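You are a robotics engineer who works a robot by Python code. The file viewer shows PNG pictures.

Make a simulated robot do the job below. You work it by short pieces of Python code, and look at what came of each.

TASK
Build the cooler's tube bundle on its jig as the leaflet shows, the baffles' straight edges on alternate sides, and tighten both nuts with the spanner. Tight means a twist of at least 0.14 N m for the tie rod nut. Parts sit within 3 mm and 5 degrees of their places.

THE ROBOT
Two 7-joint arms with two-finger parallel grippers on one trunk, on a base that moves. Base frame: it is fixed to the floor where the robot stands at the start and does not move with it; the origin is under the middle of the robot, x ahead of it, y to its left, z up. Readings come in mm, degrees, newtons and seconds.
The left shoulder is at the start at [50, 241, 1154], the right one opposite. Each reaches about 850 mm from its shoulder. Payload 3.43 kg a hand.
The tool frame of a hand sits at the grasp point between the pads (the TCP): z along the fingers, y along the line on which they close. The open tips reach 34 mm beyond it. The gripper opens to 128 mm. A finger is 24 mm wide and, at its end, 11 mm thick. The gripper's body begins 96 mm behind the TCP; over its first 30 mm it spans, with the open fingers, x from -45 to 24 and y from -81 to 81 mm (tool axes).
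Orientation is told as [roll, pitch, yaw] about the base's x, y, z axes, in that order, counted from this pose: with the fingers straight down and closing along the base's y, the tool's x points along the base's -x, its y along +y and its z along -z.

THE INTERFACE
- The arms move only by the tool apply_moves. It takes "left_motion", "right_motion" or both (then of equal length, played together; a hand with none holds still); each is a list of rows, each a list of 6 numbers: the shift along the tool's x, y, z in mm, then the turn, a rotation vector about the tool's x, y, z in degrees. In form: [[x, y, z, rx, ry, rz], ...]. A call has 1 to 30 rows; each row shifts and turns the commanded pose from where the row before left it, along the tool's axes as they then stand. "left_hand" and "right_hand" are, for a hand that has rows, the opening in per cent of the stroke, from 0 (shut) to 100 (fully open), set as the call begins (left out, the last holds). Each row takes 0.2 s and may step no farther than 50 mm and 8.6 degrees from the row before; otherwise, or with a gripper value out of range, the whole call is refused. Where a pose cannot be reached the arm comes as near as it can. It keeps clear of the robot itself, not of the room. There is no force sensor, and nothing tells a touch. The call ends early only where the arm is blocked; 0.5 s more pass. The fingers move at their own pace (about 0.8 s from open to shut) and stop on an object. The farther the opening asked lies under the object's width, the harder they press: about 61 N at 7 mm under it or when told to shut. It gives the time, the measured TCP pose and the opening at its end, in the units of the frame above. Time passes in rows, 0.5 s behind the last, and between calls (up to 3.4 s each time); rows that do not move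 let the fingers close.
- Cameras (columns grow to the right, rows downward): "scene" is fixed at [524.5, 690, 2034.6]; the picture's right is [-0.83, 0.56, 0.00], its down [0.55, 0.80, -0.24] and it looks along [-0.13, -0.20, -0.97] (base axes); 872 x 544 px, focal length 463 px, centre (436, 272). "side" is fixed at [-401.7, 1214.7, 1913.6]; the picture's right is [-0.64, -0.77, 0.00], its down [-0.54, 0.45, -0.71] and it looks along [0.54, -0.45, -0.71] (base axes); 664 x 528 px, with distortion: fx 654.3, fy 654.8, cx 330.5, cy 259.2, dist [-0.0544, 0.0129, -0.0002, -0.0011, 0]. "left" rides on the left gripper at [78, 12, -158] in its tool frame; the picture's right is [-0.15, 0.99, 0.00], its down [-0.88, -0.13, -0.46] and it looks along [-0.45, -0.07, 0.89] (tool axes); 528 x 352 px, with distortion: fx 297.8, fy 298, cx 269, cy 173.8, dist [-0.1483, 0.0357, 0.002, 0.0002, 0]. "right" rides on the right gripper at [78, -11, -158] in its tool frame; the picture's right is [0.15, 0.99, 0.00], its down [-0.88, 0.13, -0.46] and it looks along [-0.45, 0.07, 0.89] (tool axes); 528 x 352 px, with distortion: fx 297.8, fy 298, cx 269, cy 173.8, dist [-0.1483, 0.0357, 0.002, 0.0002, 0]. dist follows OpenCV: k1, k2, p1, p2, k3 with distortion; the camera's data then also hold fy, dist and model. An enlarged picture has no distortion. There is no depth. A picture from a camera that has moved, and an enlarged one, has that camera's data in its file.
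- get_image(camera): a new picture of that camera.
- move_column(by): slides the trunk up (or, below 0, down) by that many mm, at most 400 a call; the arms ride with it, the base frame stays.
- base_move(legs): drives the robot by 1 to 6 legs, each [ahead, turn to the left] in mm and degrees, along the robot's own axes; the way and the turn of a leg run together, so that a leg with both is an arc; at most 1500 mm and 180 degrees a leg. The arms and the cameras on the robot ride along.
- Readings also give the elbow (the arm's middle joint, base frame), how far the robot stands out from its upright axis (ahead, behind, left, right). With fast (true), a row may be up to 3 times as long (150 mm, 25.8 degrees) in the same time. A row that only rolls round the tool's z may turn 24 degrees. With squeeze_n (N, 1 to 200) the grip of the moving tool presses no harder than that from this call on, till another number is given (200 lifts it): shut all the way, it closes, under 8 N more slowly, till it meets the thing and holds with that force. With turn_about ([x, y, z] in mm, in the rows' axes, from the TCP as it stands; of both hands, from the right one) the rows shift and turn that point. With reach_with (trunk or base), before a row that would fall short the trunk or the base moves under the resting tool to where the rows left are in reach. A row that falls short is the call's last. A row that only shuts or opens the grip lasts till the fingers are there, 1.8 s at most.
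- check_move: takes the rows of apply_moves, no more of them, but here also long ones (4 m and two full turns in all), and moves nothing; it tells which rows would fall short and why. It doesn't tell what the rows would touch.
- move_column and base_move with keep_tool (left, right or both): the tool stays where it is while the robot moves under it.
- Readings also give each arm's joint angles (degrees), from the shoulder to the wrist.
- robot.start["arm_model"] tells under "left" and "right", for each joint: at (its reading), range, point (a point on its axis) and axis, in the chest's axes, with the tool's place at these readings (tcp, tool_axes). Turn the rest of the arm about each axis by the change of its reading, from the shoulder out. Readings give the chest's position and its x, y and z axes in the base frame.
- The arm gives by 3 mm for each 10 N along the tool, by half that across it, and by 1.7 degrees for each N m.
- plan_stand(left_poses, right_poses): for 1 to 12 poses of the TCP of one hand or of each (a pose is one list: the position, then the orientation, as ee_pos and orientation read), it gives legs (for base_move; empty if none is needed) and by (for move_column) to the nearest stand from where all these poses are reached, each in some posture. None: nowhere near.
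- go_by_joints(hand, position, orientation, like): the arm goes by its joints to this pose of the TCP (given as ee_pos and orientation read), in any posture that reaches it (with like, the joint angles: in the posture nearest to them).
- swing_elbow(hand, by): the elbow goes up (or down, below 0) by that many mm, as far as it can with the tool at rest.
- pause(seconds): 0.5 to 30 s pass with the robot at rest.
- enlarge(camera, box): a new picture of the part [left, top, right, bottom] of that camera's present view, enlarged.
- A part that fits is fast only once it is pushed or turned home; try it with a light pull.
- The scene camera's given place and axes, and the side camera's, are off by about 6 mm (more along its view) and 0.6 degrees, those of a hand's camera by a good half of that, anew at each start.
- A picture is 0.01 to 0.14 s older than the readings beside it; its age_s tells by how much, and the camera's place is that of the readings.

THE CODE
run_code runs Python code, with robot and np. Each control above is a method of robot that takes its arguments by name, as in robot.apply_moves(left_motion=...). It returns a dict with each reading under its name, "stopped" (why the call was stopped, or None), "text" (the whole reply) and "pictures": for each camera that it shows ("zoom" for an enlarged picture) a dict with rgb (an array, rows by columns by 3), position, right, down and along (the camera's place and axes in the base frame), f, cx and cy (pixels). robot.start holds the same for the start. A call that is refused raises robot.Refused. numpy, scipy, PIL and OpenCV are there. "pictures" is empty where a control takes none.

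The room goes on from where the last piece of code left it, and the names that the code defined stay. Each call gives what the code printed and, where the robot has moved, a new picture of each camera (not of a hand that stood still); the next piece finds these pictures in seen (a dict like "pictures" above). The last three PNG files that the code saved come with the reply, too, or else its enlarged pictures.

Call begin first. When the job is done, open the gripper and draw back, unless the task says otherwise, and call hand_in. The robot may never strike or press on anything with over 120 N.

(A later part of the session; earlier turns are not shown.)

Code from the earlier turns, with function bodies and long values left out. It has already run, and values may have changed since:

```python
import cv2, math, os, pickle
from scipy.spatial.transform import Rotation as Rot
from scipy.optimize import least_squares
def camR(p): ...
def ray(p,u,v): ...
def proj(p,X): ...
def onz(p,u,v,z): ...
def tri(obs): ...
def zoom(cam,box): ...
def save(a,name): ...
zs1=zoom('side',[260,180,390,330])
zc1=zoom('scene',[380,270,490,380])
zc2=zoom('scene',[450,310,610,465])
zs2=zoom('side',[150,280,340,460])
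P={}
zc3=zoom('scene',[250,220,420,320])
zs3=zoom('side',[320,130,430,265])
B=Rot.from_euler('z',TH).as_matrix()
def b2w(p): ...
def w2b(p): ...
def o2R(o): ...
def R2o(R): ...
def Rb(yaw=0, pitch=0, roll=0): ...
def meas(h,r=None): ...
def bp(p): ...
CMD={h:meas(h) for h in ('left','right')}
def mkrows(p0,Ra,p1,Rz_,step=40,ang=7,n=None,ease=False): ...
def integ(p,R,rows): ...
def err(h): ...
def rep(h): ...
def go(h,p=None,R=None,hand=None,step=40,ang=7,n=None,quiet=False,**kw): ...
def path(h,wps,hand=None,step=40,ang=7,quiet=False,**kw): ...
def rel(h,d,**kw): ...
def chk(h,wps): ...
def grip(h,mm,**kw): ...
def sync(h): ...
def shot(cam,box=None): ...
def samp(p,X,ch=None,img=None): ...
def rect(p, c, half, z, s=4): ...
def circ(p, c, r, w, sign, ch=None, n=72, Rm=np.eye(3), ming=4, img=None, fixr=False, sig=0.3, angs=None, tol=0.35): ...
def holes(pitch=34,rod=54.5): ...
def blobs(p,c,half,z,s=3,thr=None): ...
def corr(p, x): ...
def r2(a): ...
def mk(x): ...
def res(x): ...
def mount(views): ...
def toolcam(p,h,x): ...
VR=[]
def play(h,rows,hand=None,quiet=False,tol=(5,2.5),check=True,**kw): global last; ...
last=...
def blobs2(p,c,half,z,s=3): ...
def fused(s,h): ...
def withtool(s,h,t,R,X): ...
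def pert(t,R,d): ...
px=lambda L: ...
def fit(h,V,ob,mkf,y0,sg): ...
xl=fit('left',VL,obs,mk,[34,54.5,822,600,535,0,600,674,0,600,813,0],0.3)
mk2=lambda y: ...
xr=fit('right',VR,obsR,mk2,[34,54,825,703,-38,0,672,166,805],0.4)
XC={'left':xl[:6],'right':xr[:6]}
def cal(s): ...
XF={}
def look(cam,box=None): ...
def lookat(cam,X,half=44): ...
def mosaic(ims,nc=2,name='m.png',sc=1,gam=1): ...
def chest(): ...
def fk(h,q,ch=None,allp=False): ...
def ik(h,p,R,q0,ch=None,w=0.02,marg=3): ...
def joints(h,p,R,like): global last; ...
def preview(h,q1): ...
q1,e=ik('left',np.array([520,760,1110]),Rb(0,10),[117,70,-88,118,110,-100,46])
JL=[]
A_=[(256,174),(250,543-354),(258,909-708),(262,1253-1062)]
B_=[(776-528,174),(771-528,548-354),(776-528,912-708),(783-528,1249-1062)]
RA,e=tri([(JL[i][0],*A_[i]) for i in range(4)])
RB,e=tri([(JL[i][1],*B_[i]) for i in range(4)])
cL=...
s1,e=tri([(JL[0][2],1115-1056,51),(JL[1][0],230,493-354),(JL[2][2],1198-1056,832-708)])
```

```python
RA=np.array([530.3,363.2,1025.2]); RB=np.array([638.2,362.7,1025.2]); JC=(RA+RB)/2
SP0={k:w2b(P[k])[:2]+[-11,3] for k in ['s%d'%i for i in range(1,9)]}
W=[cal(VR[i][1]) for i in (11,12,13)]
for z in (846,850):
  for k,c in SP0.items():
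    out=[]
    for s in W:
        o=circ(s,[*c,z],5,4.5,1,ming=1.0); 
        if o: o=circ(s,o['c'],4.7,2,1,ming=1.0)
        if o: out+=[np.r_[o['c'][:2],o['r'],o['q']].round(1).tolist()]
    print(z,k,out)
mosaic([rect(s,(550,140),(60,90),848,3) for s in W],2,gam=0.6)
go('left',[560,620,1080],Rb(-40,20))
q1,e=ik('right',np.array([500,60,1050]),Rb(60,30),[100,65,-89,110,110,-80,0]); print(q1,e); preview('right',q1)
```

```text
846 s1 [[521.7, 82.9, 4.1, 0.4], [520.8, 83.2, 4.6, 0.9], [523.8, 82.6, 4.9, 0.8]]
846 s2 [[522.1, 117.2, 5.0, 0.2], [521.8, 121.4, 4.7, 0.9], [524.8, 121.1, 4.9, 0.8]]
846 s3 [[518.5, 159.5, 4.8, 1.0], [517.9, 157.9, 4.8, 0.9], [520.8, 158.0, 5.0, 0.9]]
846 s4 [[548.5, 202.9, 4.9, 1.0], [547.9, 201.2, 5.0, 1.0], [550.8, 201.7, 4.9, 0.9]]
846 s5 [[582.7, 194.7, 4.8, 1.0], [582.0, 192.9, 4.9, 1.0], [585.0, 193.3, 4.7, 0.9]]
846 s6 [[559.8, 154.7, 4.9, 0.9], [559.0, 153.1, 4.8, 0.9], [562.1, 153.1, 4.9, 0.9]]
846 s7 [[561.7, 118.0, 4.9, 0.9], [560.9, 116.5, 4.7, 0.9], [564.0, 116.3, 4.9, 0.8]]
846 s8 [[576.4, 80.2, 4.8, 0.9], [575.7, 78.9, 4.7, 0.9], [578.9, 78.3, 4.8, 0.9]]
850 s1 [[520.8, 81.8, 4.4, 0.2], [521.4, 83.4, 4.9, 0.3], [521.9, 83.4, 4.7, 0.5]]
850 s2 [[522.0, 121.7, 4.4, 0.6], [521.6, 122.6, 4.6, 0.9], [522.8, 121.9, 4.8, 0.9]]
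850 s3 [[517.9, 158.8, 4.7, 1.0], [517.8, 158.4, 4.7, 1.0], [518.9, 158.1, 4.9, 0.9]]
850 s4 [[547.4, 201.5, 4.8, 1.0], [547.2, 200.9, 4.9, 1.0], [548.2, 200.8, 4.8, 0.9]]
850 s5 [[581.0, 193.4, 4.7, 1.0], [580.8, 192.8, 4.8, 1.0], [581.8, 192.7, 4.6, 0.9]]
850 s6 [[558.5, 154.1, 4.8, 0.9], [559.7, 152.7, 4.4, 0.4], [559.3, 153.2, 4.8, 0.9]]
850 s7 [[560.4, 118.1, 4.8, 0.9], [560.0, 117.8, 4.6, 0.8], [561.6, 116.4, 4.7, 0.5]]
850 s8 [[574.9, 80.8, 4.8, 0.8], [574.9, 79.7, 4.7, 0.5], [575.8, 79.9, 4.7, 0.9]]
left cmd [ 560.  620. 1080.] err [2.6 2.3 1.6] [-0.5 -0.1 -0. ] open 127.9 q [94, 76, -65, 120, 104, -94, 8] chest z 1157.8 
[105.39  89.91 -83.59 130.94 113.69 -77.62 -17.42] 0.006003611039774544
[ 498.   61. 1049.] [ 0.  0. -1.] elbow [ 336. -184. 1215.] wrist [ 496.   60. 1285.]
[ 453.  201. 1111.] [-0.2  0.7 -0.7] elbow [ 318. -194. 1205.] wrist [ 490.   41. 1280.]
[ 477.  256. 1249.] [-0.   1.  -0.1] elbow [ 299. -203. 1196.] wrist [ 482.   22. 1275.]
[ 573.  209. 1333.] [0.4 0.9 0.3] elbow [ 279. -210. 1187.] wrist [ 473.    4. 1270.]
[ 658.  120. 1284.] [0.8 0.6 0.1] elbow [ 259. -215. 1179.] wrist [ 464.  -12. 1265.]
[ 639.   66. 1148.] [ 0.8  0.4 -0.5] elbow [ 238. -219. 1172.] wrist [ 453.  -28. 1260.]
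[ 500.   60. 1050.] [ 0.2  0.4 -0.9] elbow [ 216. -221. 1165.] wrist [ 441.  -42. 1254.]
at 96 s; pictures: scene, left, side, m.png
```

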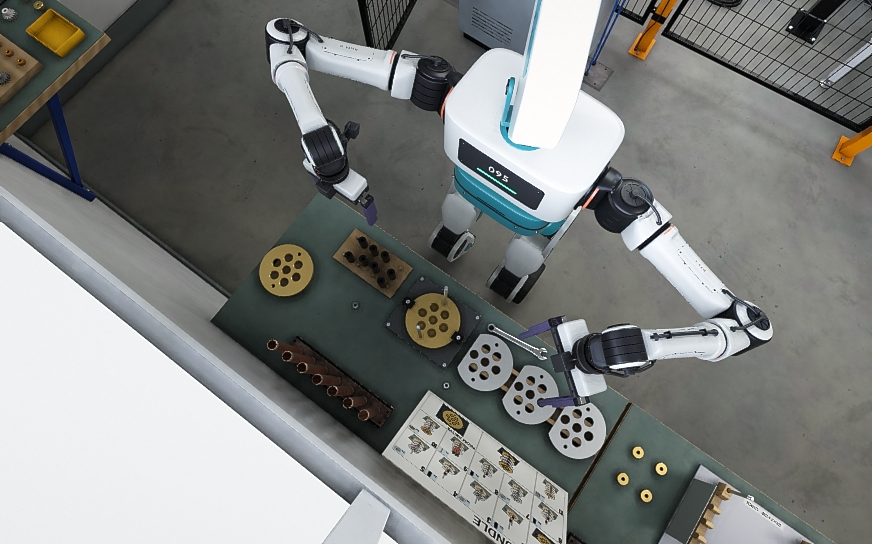

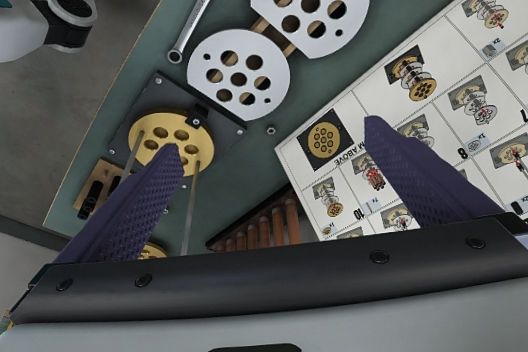

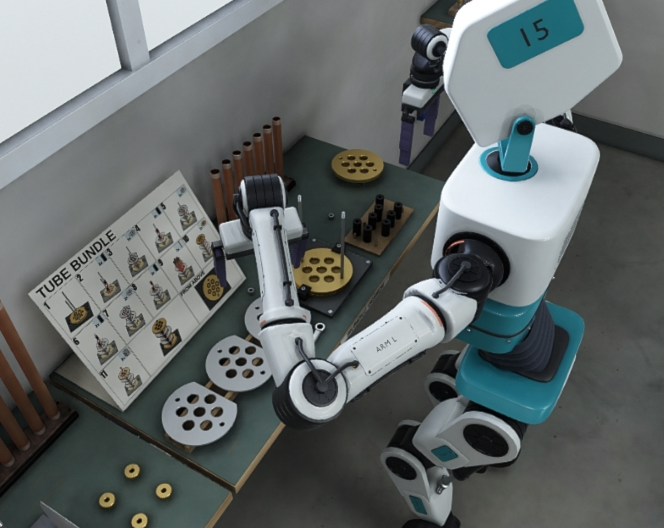

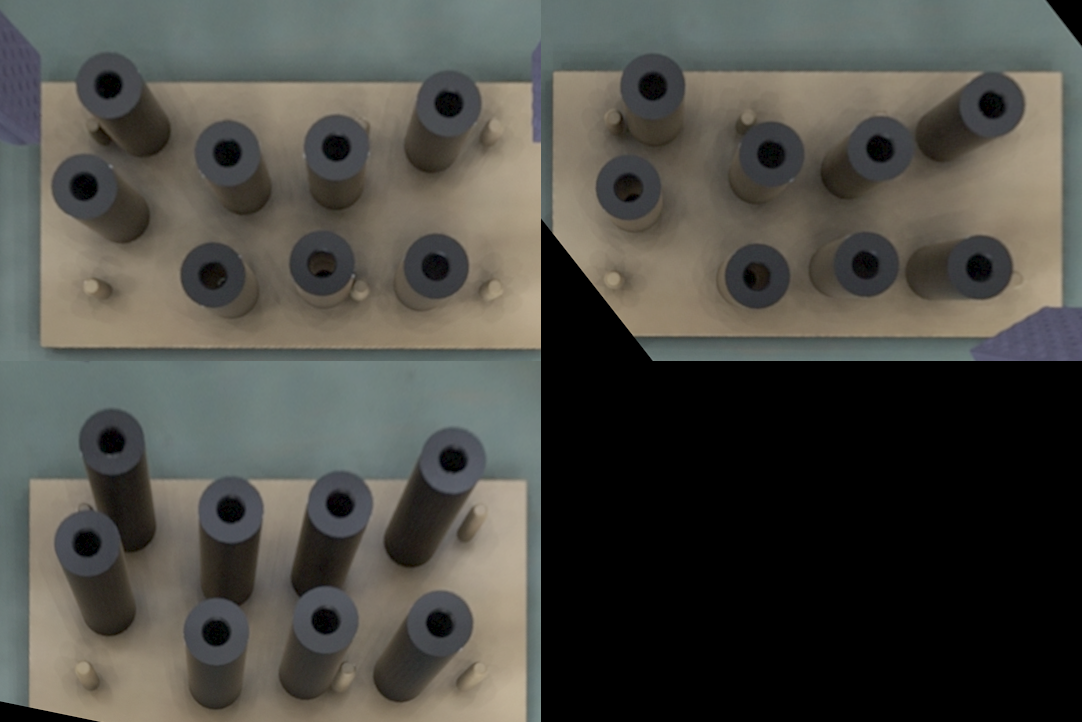

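```python
q0=np.array(last['right_joint angles'])
qm=q0+(q1-q0)*0.5
t,R=fk('right',qm); joints('right',t,R,qm)
joints('right',[500,60,1050],Rb(60,30),q1)
sync('left')
go('right',[540,120,930],Rb(90,30),hand=28/1.28)
s=look('right',[150,20,390,180]); mosaic([s],1,gam=0.6,sc=1.5)
SP={'s1':(521,83.5),'s2':(521.7,122.5),'s3':(517.8,158.4),'s4':(547,200.7),'s5':(580.3,192.6),'s6':(558,153.5),'s7':(560,117.5),'s8':(574.3,80.5)}
for k,c in SP.items():
    o=circ(s,[*c,852],4.7,2.5,1,ming=1.0); print(k,o and (o['c'],o['r'],o['q']))
```

```text
right cmd [ 573.   208.8 1333. ] err [ 0.2 -0.2 -0.1] [ 0.2  0.1 -0.2] open 128.0 q [109, 78, -86, 127, 22, 12, -69] chest z 1157.4 
right cmd [ 500.   60. 1050.] err [-1.  -0.1  0.4] [0.1 0.2 0.1] open 128.0 q [110, 90, -89, 131, 114, -78, -18] chest z 1157.8 
right cmd [540. 120. 930.] err [-0.1  2.  -1. ] [ 0.2 -0.1 -0.1] open 28.0 q [93, 71, -99, 118, 111, -64, -50] chest z 1160.7 
s1 (array([520.18,  82.05, 852.  ]), np.float64(4.418644284040963), np.float64(0.8194444444444444))
s2 (array([521.33, 120.04, 852.  ]), np.float64(4.748434958647632), np.float64(0.8888888888888888))
s3 (array([517.69, 155.8 , 852.  ]), np.float64(4.687119670298999), np.float64(0.875))
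s4 (array([546.76, 198.18, 852.  ]), np.float64(4.740765017593743), np.float64(0.7083333333333334))
s5 (array([579.82, 190.14, 852.  ]), np.float64(4.695292501231754), np.float64(0.9027777777777778))
s6 (array([557.52, 151.07, 852.  ]), np.float64(4.750215712687509), np.float64(0.8194444444444444))
s7 (array([559.22, 115.22, 852.  ]), np.float64(4.785697981797314), np.float64(0.7638888888888888))
s8 (array([573.29,  78.56, 852.  ]), np.float64(4.78444265665524), np.float64(0.4166666666666667))
at 104 s; pictures: scene, right, side, m.png
```

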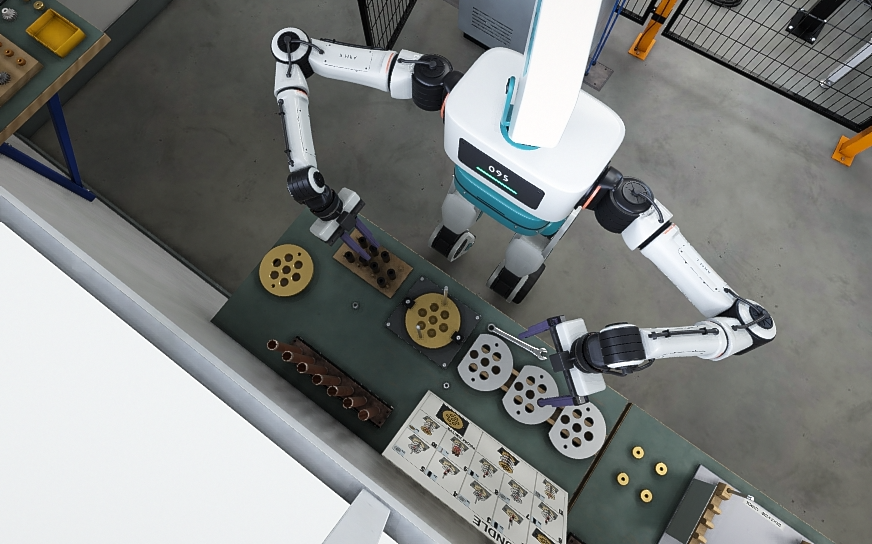

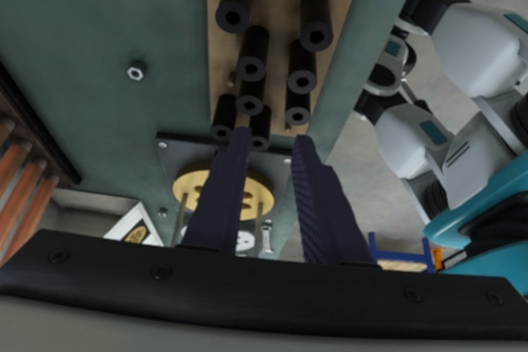

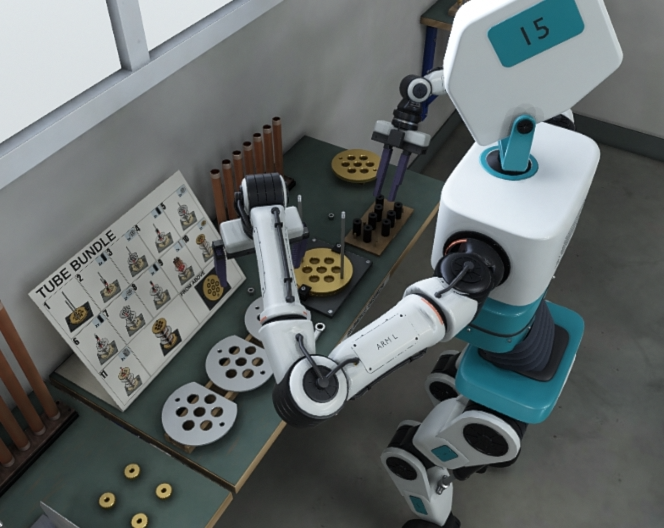

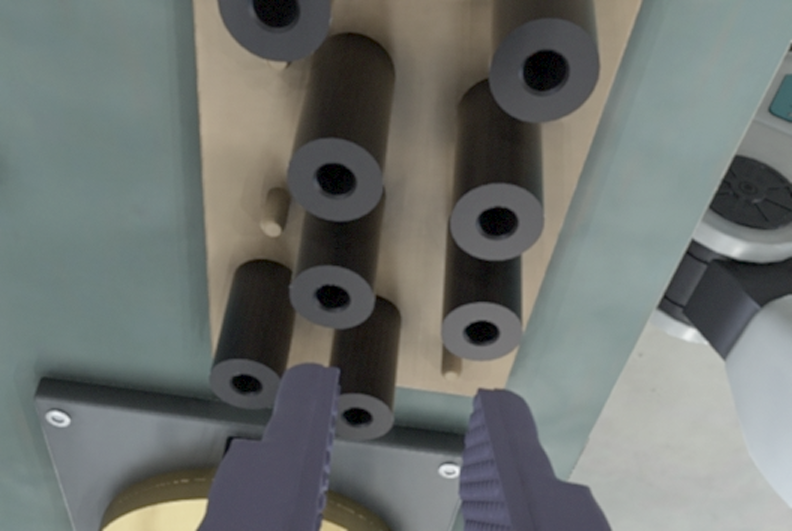

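```python
SPX={}
for k,c in SP.items():
    ob=[]
    for v_ in W+[s]:
        o=circ(v_,[*c,850],4.7,2.5,1,ming=1.0)
        if o and o['q']>0.55: ob.append((v_,*proj(v_,o['c'])[0]))
    if len(ob)>1:
        X,e=tri(ob); SPX[k]=X; print(k,X,np.round(e,1))
o=circ(s,SPX['s2'],10.5,2,-1,ming=1,angs=np.arange(100,260,4)); print(o['c'],o['r'],o['q'])
# tray corner and spacer foot
print(tri([(W[0],*proj(W[0],[550+60-82/3,140+90-41/3,848])[0]),(W[2],*proj(W[2],[550+60-(479-361)/3,140+90-30/3,848])[0])]))
def fix(h,p,R=None,tol=0.5,it=3):
    # correct commanded pose until fused reading is at p,R
    R=CMD[h][1] if R is None else R
    for i in range(it):
        t,S=fused(shot(h),h); CMD[h]=(t,S)
        e=np.array(p)-t; a=np.degrees(Rot.from_matrix(R@S.T).magnitude())
        if np.linalg.norm(e)<tol and a<0.25: break
        go(h,p,R,n=1,quiet=True)
    print('fix',h,i,e.round(2),round(a,2))
RS=Rb(90,30)
GT=np.array([0,0,22.])   # tool point on the spacer axis, 10 mm under its top
def sp_pose(top,R=RS,d=11): return np.array(top)-[0,0,d]-R@GT
top=SPX.get('s1',np.array([520.8,83.3,850])); 
go('right',sp_pose(top)+[0,0,45],RS,hand=32/1.28)
fix('right',sp_pose(top)+[0,0,45],RS)
s=lookat('right',top,60); o=circ(s,top,4.7,2.5,1,ming=1.0); print(o['c'],o['r'],o['q'])
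mosaic([s],1,gam=0.6,sc=1.5)
```

```text
s1 [520.7   84.45 849.63] [0.7 0.4 1.1 1.3]
s2 [521.73 122.27 850.08] [0.6 0.4 0.9 1.1]
s3 [517.9  158.24 850.09] [0.5 0.2 0.9 1. ]
s4 [547.25 200.85 850.13] [0.6 0.1 0.7 1. ]
s5 [580.75 192.73 850.23] [0.6 0.1 0.8 1. ]
s6 [558.24 153.49 850.14] [0.6 0.2 0.8 1.1]
s7 [560.21 117.41 849.66] [0.7 0.2 1.  1.4]
s8 [574.09  81.16 851.96] [0.  0.4 0.4]
[521.39 121.3  850.08] 11.096816626769213 0.5
(array([598.03, 231.37, 811.28]), [0.1956099081280623, 0.19560990812793275])
right cmd [520.7  73.4 902.7] err [0.7 2.4 2.6] [ 0.2 -0.1 -0.1] open 32.2 q [90, 79, -99, 118, 112, -65, -59] chest z 1155.1 
fix right 2 [0.51 1.42 0.91] 0.4
[520.93  85.15 849.63] 4.962557082071444 0.8611111111111112
at 106 s; pictures: scene, right, side, m.png
```

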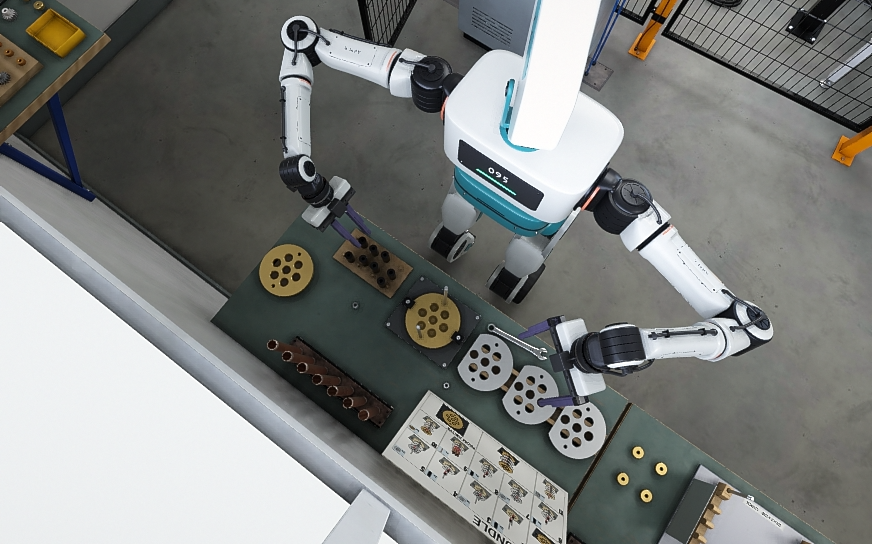

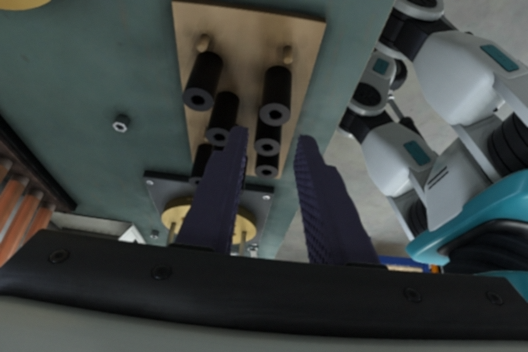

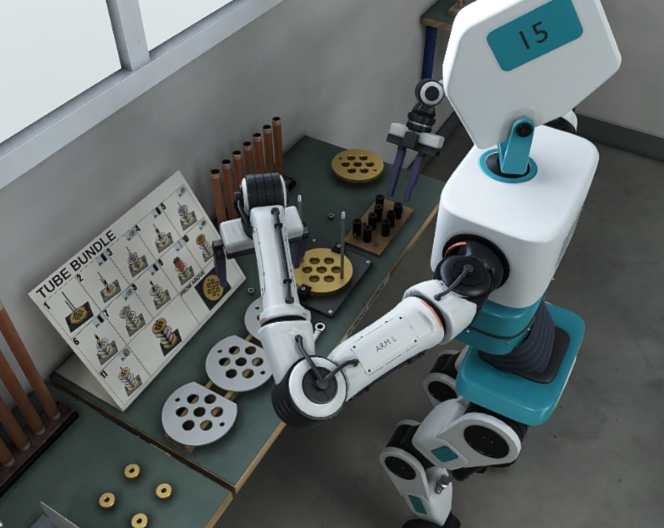

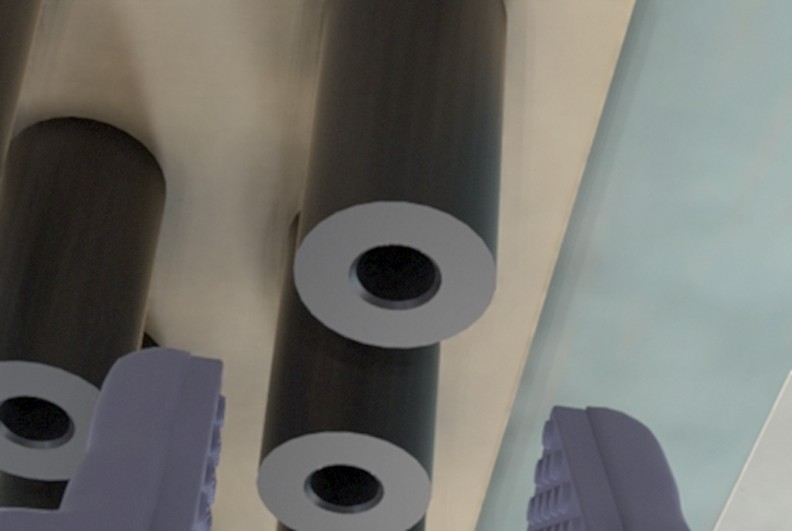

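```python
def pnp(s,X,uv,sg=0.3,prior=(1.0,0.08)):
    h=s['cam']; t,R=s['T']
    def f(d):
        q=withtool(s,h,*pert(t,R,d),XC[h]); return np.r_[((proj(q,X)-uv)/sg).ravel(),d[:3]/prior[0],d[3:]/prior[1]]
    S=least_squares(f,np.zeros(6),loss='soft_l1'); t2,R2=pert(t,R,S.x); q=withtool(s,h,t2,R2,XC[h]); q['T']=(t2,R2); q['d']=S.x; q['res']=S.fun[:-6]*sg; return q
def sp_obs(s):
    X=[];uv=[]
    for k in ('s1','s2','s3','s8','s7'):
        o=circ(s,SPX[k],4.8,2.5,1,ming=1.0,fixr=True)
        if o and o['q']>0.5: X.append(SPX[k]); uv.append(proj(s,o['c'])[0])
    return np.array(X),np.array(uv)
SPX['s8']=np.array([574.3,80.3,850])
base=CMD['right'][0].copy()
for d in ([0,0,0],[0,0,0],[.5,0,0],[.5,0,0],[.5,0,0],[-.5,0,0],[-1,0,0],[0,0,1],[0,0,-1],[0,0,10],[0,0,-10],[0,1,0],[0,-1,0],[0,0,0]):
    go('right',CMD['right'][0]+d,n=1,quiet=True)
    s=look('right',[170,50,350,170]); X,uv=sp_obs(s); q=pnp(s,X,uv,1.0,(3,0.05))
    print(CMD['right'][0]-base,'vis',q['T'][0]-base,'tcp',s['tool'][0]-base,'fus',s['T'][0]-base,len(X),np.degrees(Rot.from_matrix(s['T'][1]@RS.T).as_rotvec()),last['chest position'][2])
```

```text
[0. 0. 0.] vis [-0.02  1.58 -0.25] tcp [0.95 0.7  0.21] fus [0.26 1.22 0.42] 4 [ 0.11 -0.04  0.09] 1155.1
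[0. 0. 0.] vis [-0.08  1.43 -0.32] tcp [0.88 0.51 0.11] fus [0.21 1.08 0.36] 4 [ 0.11 -0.03  0.08] 1155.1
[0.5 0.  0. ] vis [ 0.51  0.52 -0.28] tcp [ 1.15 -1.39 -0.19] fus [ 0.11 -1.08  0.44] 4 [ 0.07 -0.04  0.03] 1155.1
[1. 0. 0.] vis [ 0.47  0.55 -0.34] tcp [ 1.05 -1.36 -0.19] fus [ 0.03 -1.05  0.39] 4 [ 0.07 -0.04  0.03] 1155.1
[1.5 0.  0. ] vis [ 1.85  0.32 -0.36] tcp [ 2.45 -0.17 -0.19] fus [ 1.26 -0.22  0.2 ] 4 [ 0.05 -0.07  0.07] 1155.1
[1. 0. 0.] vis [ 1.8   0.38 -0.41] tcp [ 2.32 -0.23 -0.19] fus [ 1.15 -0.23  0.19] 4 [ 0.05 -0.07  0.07] 1155.1
[0. 0. 0.] vis [ 0.44  0.61 -0.3 ] tcp [ 1.53 -0.05  1.51] fus [ 0.19 -0.18  1.45] 4 [ 0.11 -0.03  0.02] 1155.1
[0. 0. 1.] vis [ 1.06 -0.48 -0.3 ] tcp [ 2.15 -1.55  0.21] fus [ 1.02 -1.42  0.83] 4 [ 0.08 -0.05  0.01] 1155.1
[0. 0. 0.] vis [ 0.46  0.4  -0.27] tcp [ 1.85 -0.05  0.11] fus [ 0.35 -0.72  0.34] 4 [ 0.07 -0.07  0.04] 1155.1
[ 0.  0. 10.] vis [ 1.97 -0.26  9.76] tcp [ 3.63 -0.71  9.71] fus [ 1.83 -0.61 10.43] 5 [ 0.14 -0.07 -0.01] 1155.1
[0. 0. 0.] vis [ 1.93 -0.03 -1.11] tcp [ 3.04 -0.6  -0.69] fus [ 1.85 -0.91 -0.28] 4 [ 0.08 -0.04  0.08] 1155.1
[0. 1. 0.] vis [ 1.24  1.1  -0.69] tcp [ 1.89  0.36 -0.29] fus [ 1.1   0.45 -0.06] 4 [ 0.08 -0.02  0.02] 1155.1
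[0. 0. 0.] vis [ 0.46  0.5  -0.78] tcp [ 1.08 -1.58 -0.29] fus [-0.28 -0.81  0.31] 4 [ 0.15 -0.08  0.07] 1155.1
[0. 0. 0.] vis [ 0.33  0.5  -0.81] tcp [ 1.11 -1.49 -0.39] fus [-0.29 -0.76  0.21] 4 [ 0.15 -0.07  0.07] 1155.1
at 113 s; pictures: scene, side, 238_zoom.png, 240_zoom.png, 242_zoom.png
```

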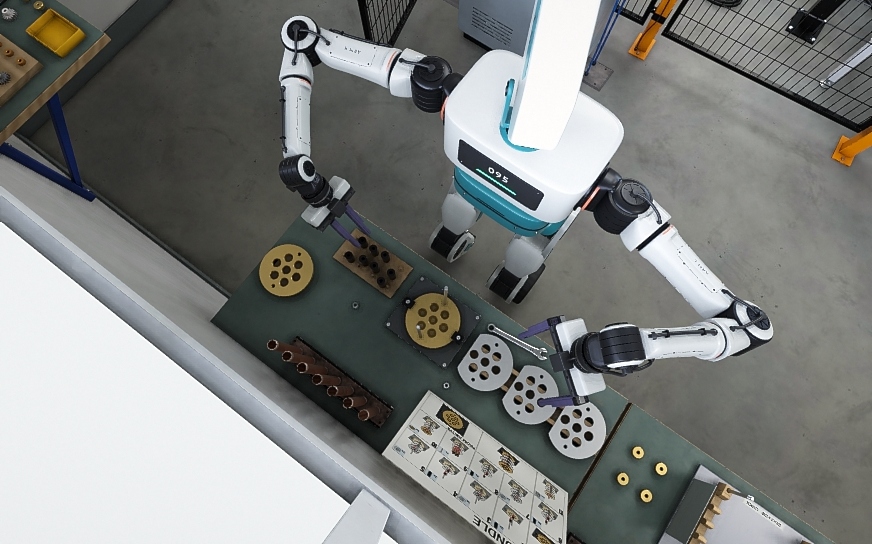

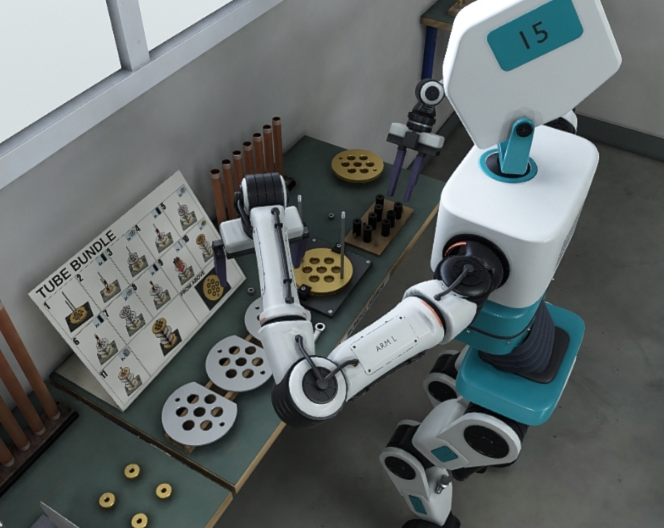

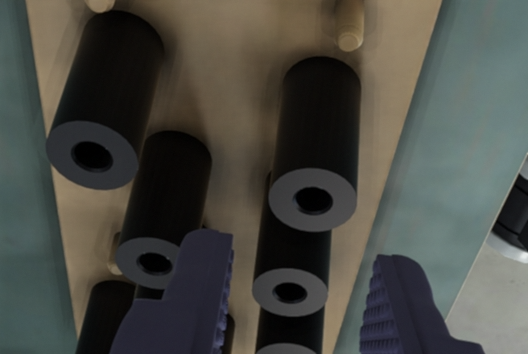

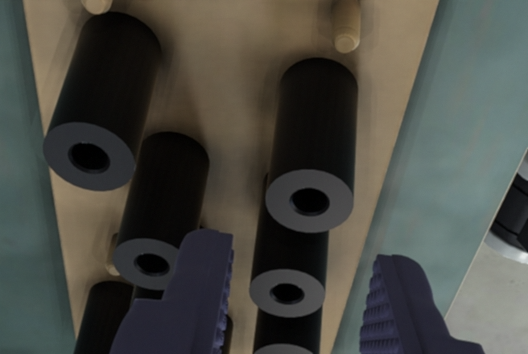

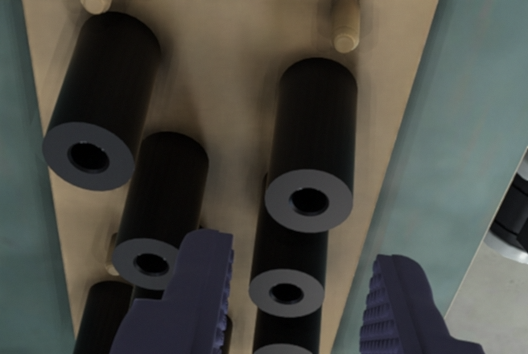

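```python
top=SPX['s1']
go('right',sp_pose(top),RS,step=15)
s0=lookat('right',top,60); o=circ(s0,top,4.8,2.5,1,ming=1.0); print(o['c'],o['r'],o['q'])
t,R=s0['T']; print('tool',R.T@(o['c']-t))
grip('right',0,squeeze_n=30)
s1_=lookat('right',top,60); o=circ(s1_,top,4.8,2.5,1,ming=1.0); print(o['c'],o['r'],o['q'])
t,R=s1_['T']; print('tool',R.T@(o['c']-t))
rel('right',[0,0,70],step=20)
t,R=CMD['right']; s2_=lookat('right',top+[0,0,70],60)
mosaic([s0,s1_,s2_],2,gam=0.6,sc=1.3)
```

```text
right cmd [520.7  73.4 857.7] err [ 0.6 -2.2 -0.8] [0.1 0.  0. ] open 32.2 q [83, 78, -101, 115, 109, -59, -63] chest z 1155.1 
[520.36  84.26 849.63] 4.938027092389023 0.8888888888888888
tool [-7.54 -0.1  12.82]
right cmd [520.7  73.4 857.7] err [ 0.6 -2.3 -0.9] [0.1 0.  0. ] open 20.9 q [83, 78, -101, 115, 109, -59, -63] chest z 1155.1 
[520.13  84.29 849.63] 4.939855906101125 0.8611111111111112
tool [-7.64  0.07 12.78]
right cmd [520.7  73.4 927.7] err [-0.6 -2.  -0.8] [0.1 0.  0. ] open 20.9 q [89, 80, -94, 118, 113, -69, -58] chest z 1155.1
at 116 s; pictures: scene, right, side, m.png
```

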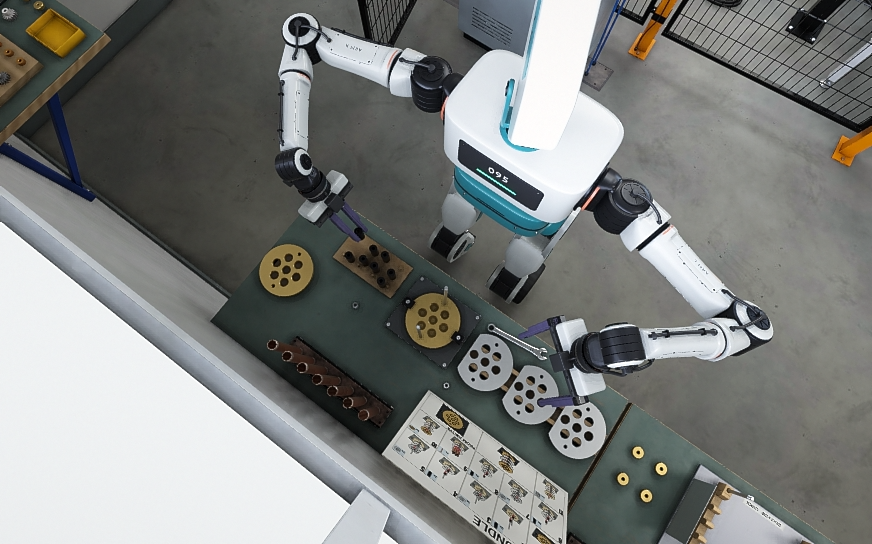

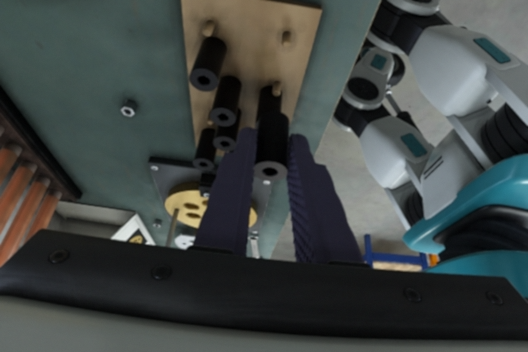

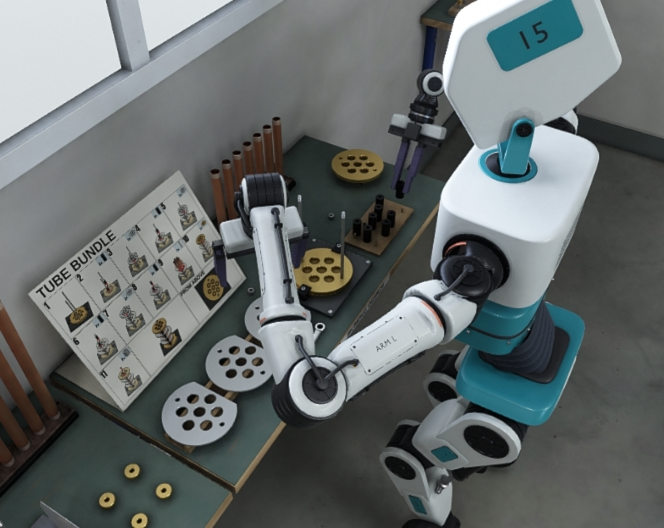

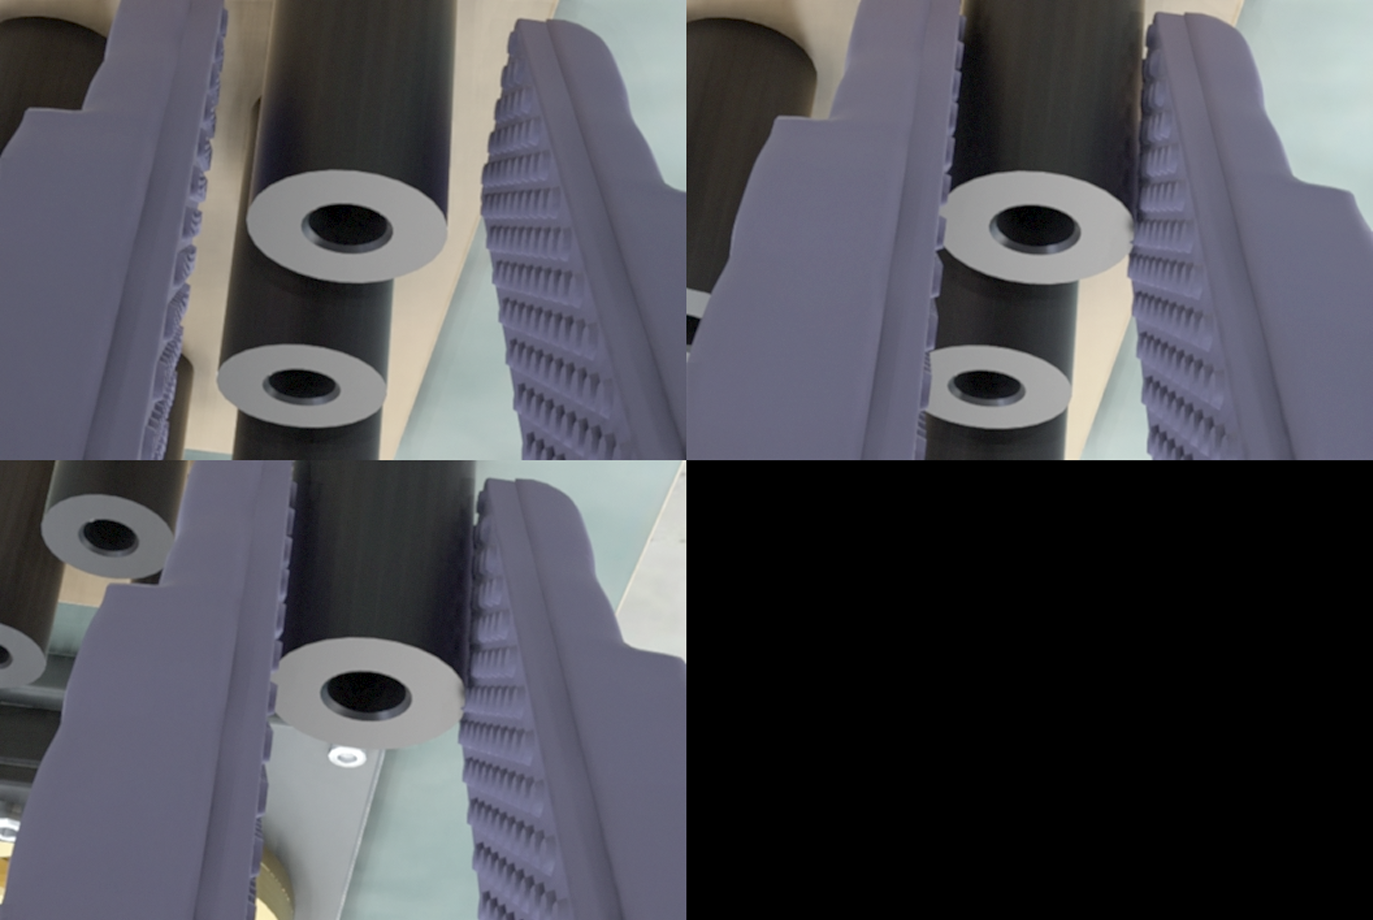

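```python
BM=mk(xl[6:18]); TM=mk2(xr[6:15])
def fitfixed(L):
    f=lambda x:np.r_[np.concatenate([(proj(corr(bp(p),x),X)[0]-uv)*w for p,uv,X,w in L]),x[:3]/8,x[3:]/.8]
    S=least_squares(f,np.zeros(6),loss='soft_l1'); print(S.x); print(S.fun[:-6].reshape(-1,2).round(1).tolist()); return S.x
Ls=[(zc1,(491,90),RA,3),(zc1,(351,283),RB,3),(zc1,(426,247),[*JC[:2],824.5],1),(zc1,(372,44),s1,1),(zc1,(302,157),cL,1),(zc1,(41,173),TM[9],1),
(zc2,(278,183),BM[0],1),(zc2,(436,296),BM[9],1),(zc2,(600,412),BM[18],1),(zc3,(187,271),TM[0],1),(zc3,(576,119),SPX['s1'],1),(zc3,(671,327),SPX['s5'],1),(zc3,(723,285),SPX['s4'],1)]
XF['scene']=fitfixed(Ls)
Ld=[(zs1,(396,114),RA,2),(zs1,(243,57),RB,2),(zs1,(320,312),[*JC[:2],824.5],1),(zs1,(483,286),s1,1),(zs1,(380,229),cL,1),(zs1,(353,123),TM[9],1),
(zs2,(428,107),BM[0],1),(zs2,(322,236),BM[9],1),(zs2,(201,381),BM[18],1),(zs3,(264,133),TM[0],1),(zs3,(421,290),SPX['s1'],1),(zs3,(262,354),SPX['s5'],1),(zs3,(302,379),SPX['s4'],1)]
XF['side']=fitfixed(Ld)
HT=np.array([-7.6,0.07,12.8])
def hold_to(h,top,R,HT): return np.array(top)-R@HT
path('right',[([520.7,73.4,1100],RS),(hold_to('right',RB+[0,0,52],RS,HT),RS)],step=30)
def mark(p,X,col=(255,0,0),im=None,r=4):
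    im=p['rgb'].copy() if im is None else im
    for u,v in proj(p,X):
        if abs(u)<5000 and abs(v)<5000:
            cv2.line(im,(int(round(u-r)),int(round(v))),(int(round(u+r)),int(round(v))),col,1); cv2.line(im,(int(round(u)),int(round(v-r))),(int(round(u)),int(round(v+r))),col,1)
    return im
top=RB+[0,0,52]
a=lookat('scene',top,50); b=lookat('side',RB+[0,0,20],55); c=lookat('right',RB+[0,0,25],66)
mosaic([mark(p_,[top,RB,RA]) for p_ in (a,b,c)],2,gam=0.7)
```

```text
[ 8.13 -7.14 -2.62  0.19  0.03  0.33]
[[1.3, -1.2], [-0.7, 0.8], [-0.8, 1.9], [-0.8, -0.2], [-0.1, 0.3], [-0.2, -1.7], [0.4, -0.5], [0.1, -0.5], [-0.7, 0.4], [0.8, 0.7], [-0.3, 1.1], [0.5, -0.1], [0.1, -0.8]]
[ -4.15  -0.25 -10.5    0.25   0.48   0.  ]
[[-0.8, 0.4], [0.5, -0.7], [-0.3, 3.0], [-0.2, 0.4], [-0.9, -0.1], [1.1, -0.8], [0.1, 1.1], [-0.2, -0.1], [0.1, 0.0], [-0.5, 1.2], [-0.4, -0.1], [0.8, -0.9], [1.4, -0.9]]
right cmd [ 638.3  349.7 1084.5] err [ 0.9 -0.4 -0.5] [0.1 0.  0. ] open 20.9 q [107, 24, -90, 84, 120, -72, -30] chest z 1154.7
at 121 s; pictures: scene, right, side, m.png
```

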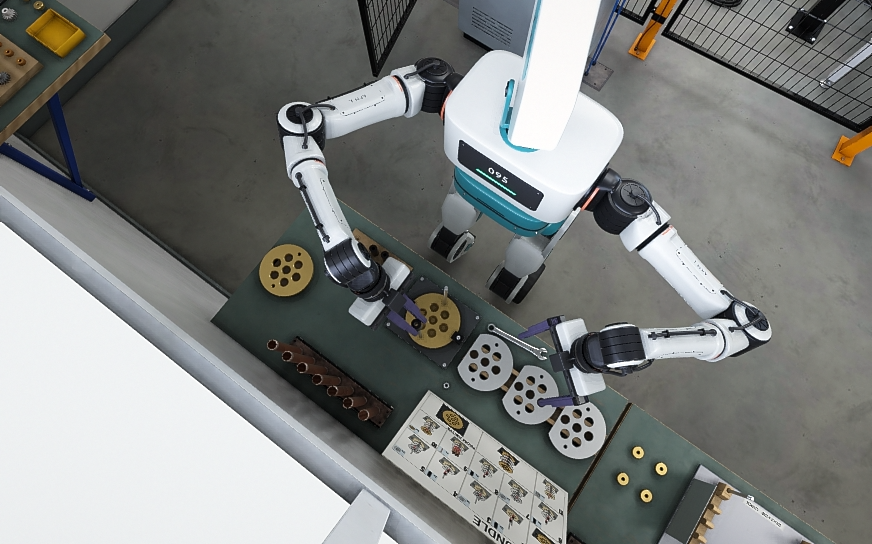

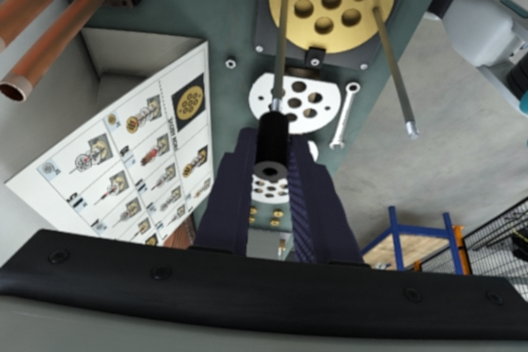

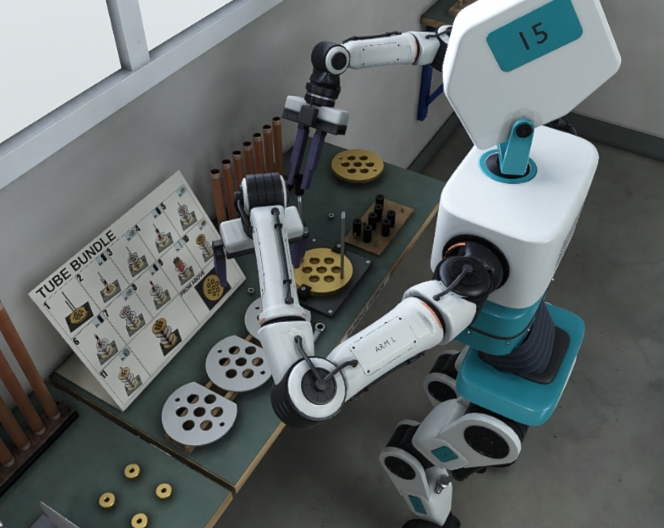

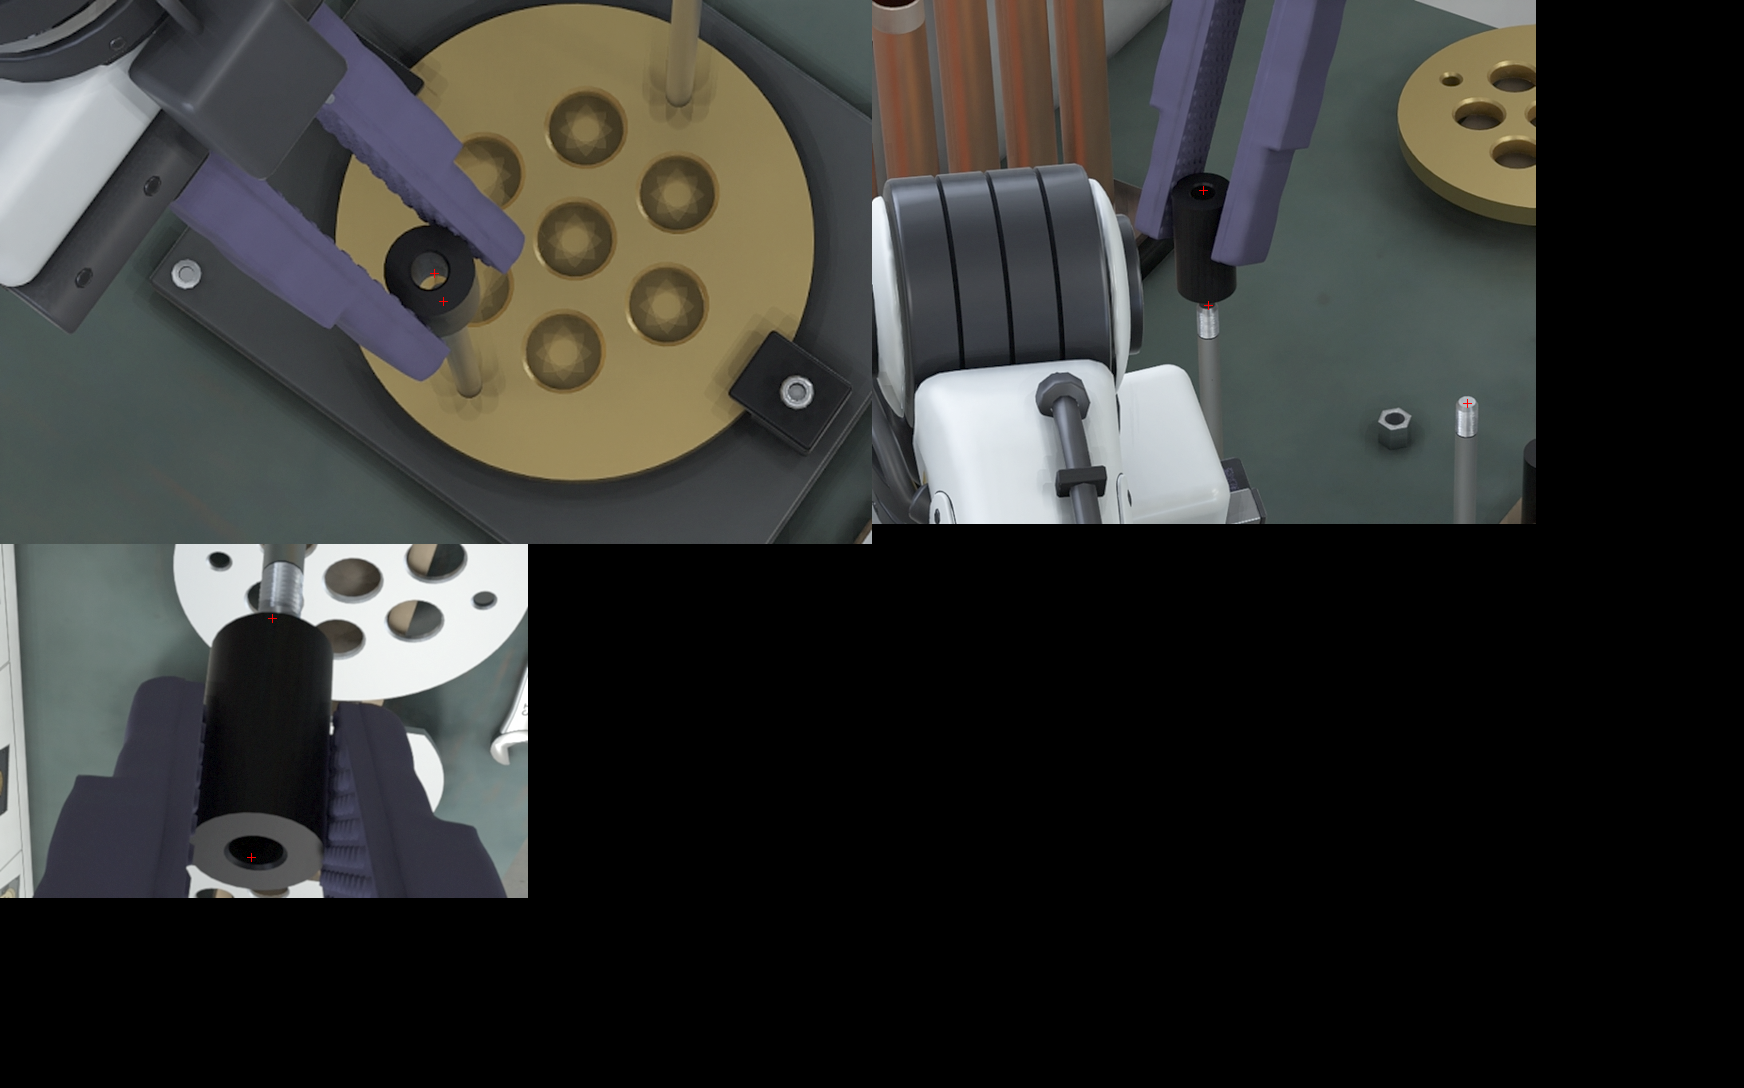

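```python
def sp_top(topg,show=None):
    a=lookat('scene',topg,50)
    o=circ(a,topg,11,3.5,1,ch=0,ming=3,fixr=True,n=90)
    o=circ(a,o['c'],11,1.5,1,ch=0,ming=3,fixr=True,n=90)
    i=circ(a,o['c'],4.8,1.5,0,ming=1,n=60)
    if show is not None: show.append(mark(a,o['pts'],(0,255,0),mark(a,[topg]),r=0)[150:400,300:570])
    return o['c'],o['q'],(i['c'] if i else None)
def servo(h,measure,tol=0.55,it=7,g=0.8):
    for k in range(it):
        e=measure(); print('  servo',k,np.round(e,2))
        if np.linalg.norm(e)<tol: return True
        if np.linalg.norm(e)>6: raise RuntimeError('servo: large error')
        go(h,CMD[h][0]+g*np.r_[e,0],n=1,quiet=True)
    return False
sh=[]
def m_sp(rod,dz):
    def f():
        c,q,ci=sp_top(rod+[0,0,dz],sh); print('   q',round(q,2),(ci-c)[:2] if ci is not None else None,end=''); return (rod-c)[:2]
    return f
rel('right',[0,0,-6],n=1)
servo('right',m_sp(RB,46))
mosaic(sh,3,sc=2)
```

```text
right cmd [ 638.3  349.7 1078.5] err [ 1.  -2.  -2.1] [ 0.1 -0.1  0. ] open 20.9 q [106, 24, -90, 85, 119, -71, -30] chest z 1154.7 
   q 0.71 [0.23 0.01]  servo 0 [-0.86  2.35]
   q 0.73 [0.19 0.05]  servo 1 [0.43 0.56]
   q 0.71 [0.21 0.07]  servo 2 [0.21 0.22]
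at 122 s; pictures: scene, right, side, m.png
```

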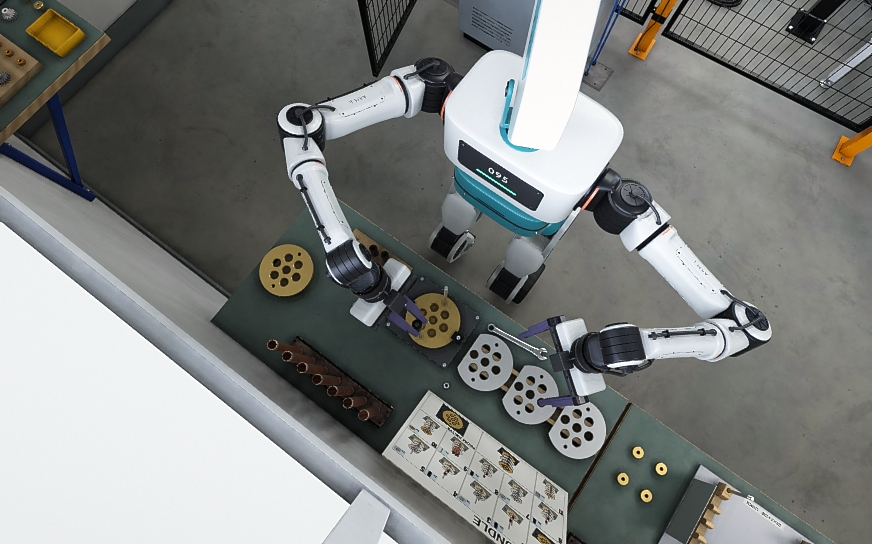

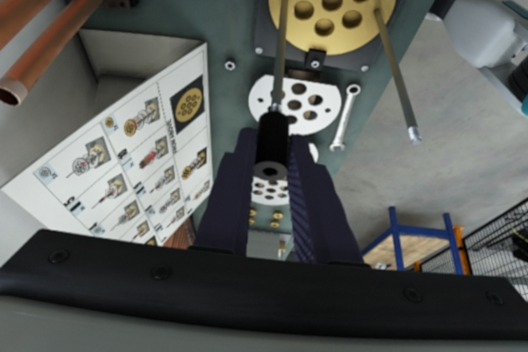

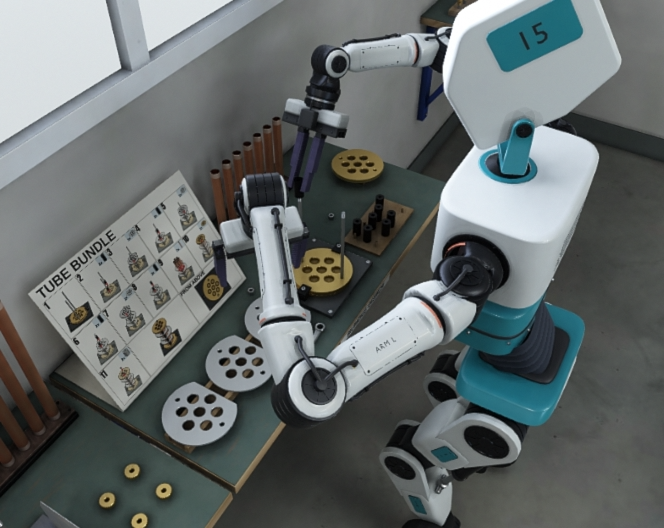

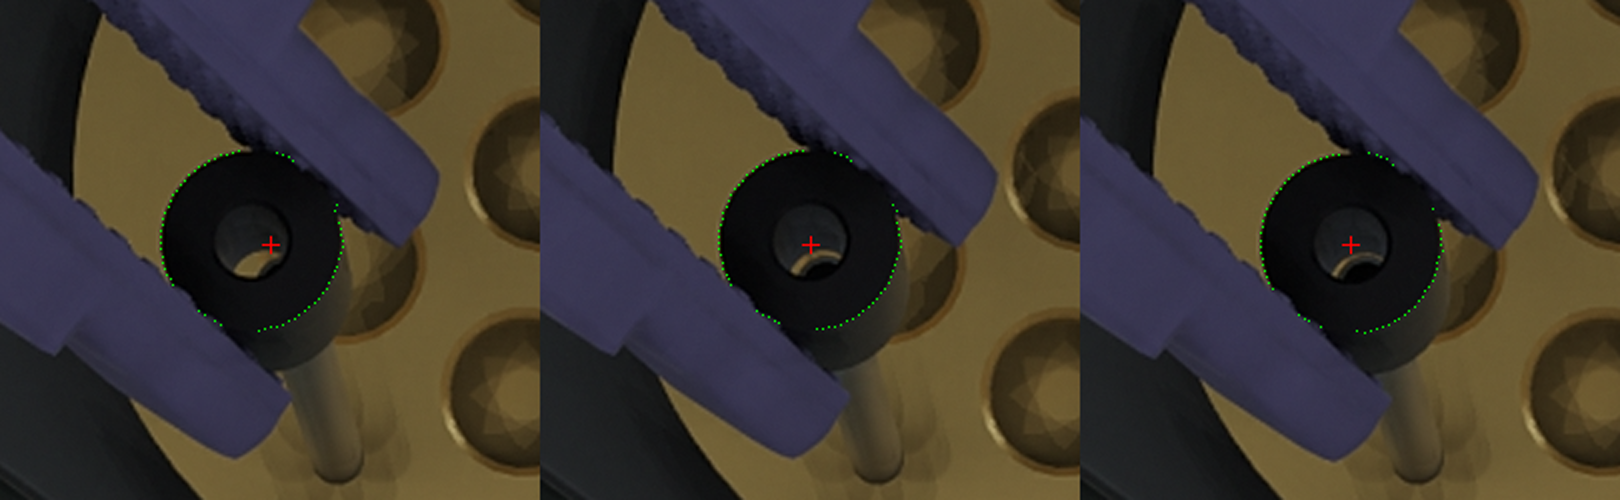

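```python
ims=[]
rel('right',[0,0,-12],step=4); ims.append(lookat('side',RB,55))
rel('right',[0,0,-40],step=10); ims.append(lookat('side',RB,55))
mosaic(ims,2,gam=0.7)
```

```text
right cmd [ 637.9  352.  1066.5] err [ 1.4 -1.3 -1.3] [-0.1  0.1  0.1] open 20.9 q [105, 24, -90, 86, 118, -70, -30] chest z 1154.6 
right cmd [ 637.9  352.  1026.5] err [ 1.3 -1.2 -0.9] [0.2 0.1 0.2] open 20.9 q [102, 25, -93, 88, 116, -66, -31] chest z 1154.7
at 125 s; pictures: scene, right, side, m.png
```

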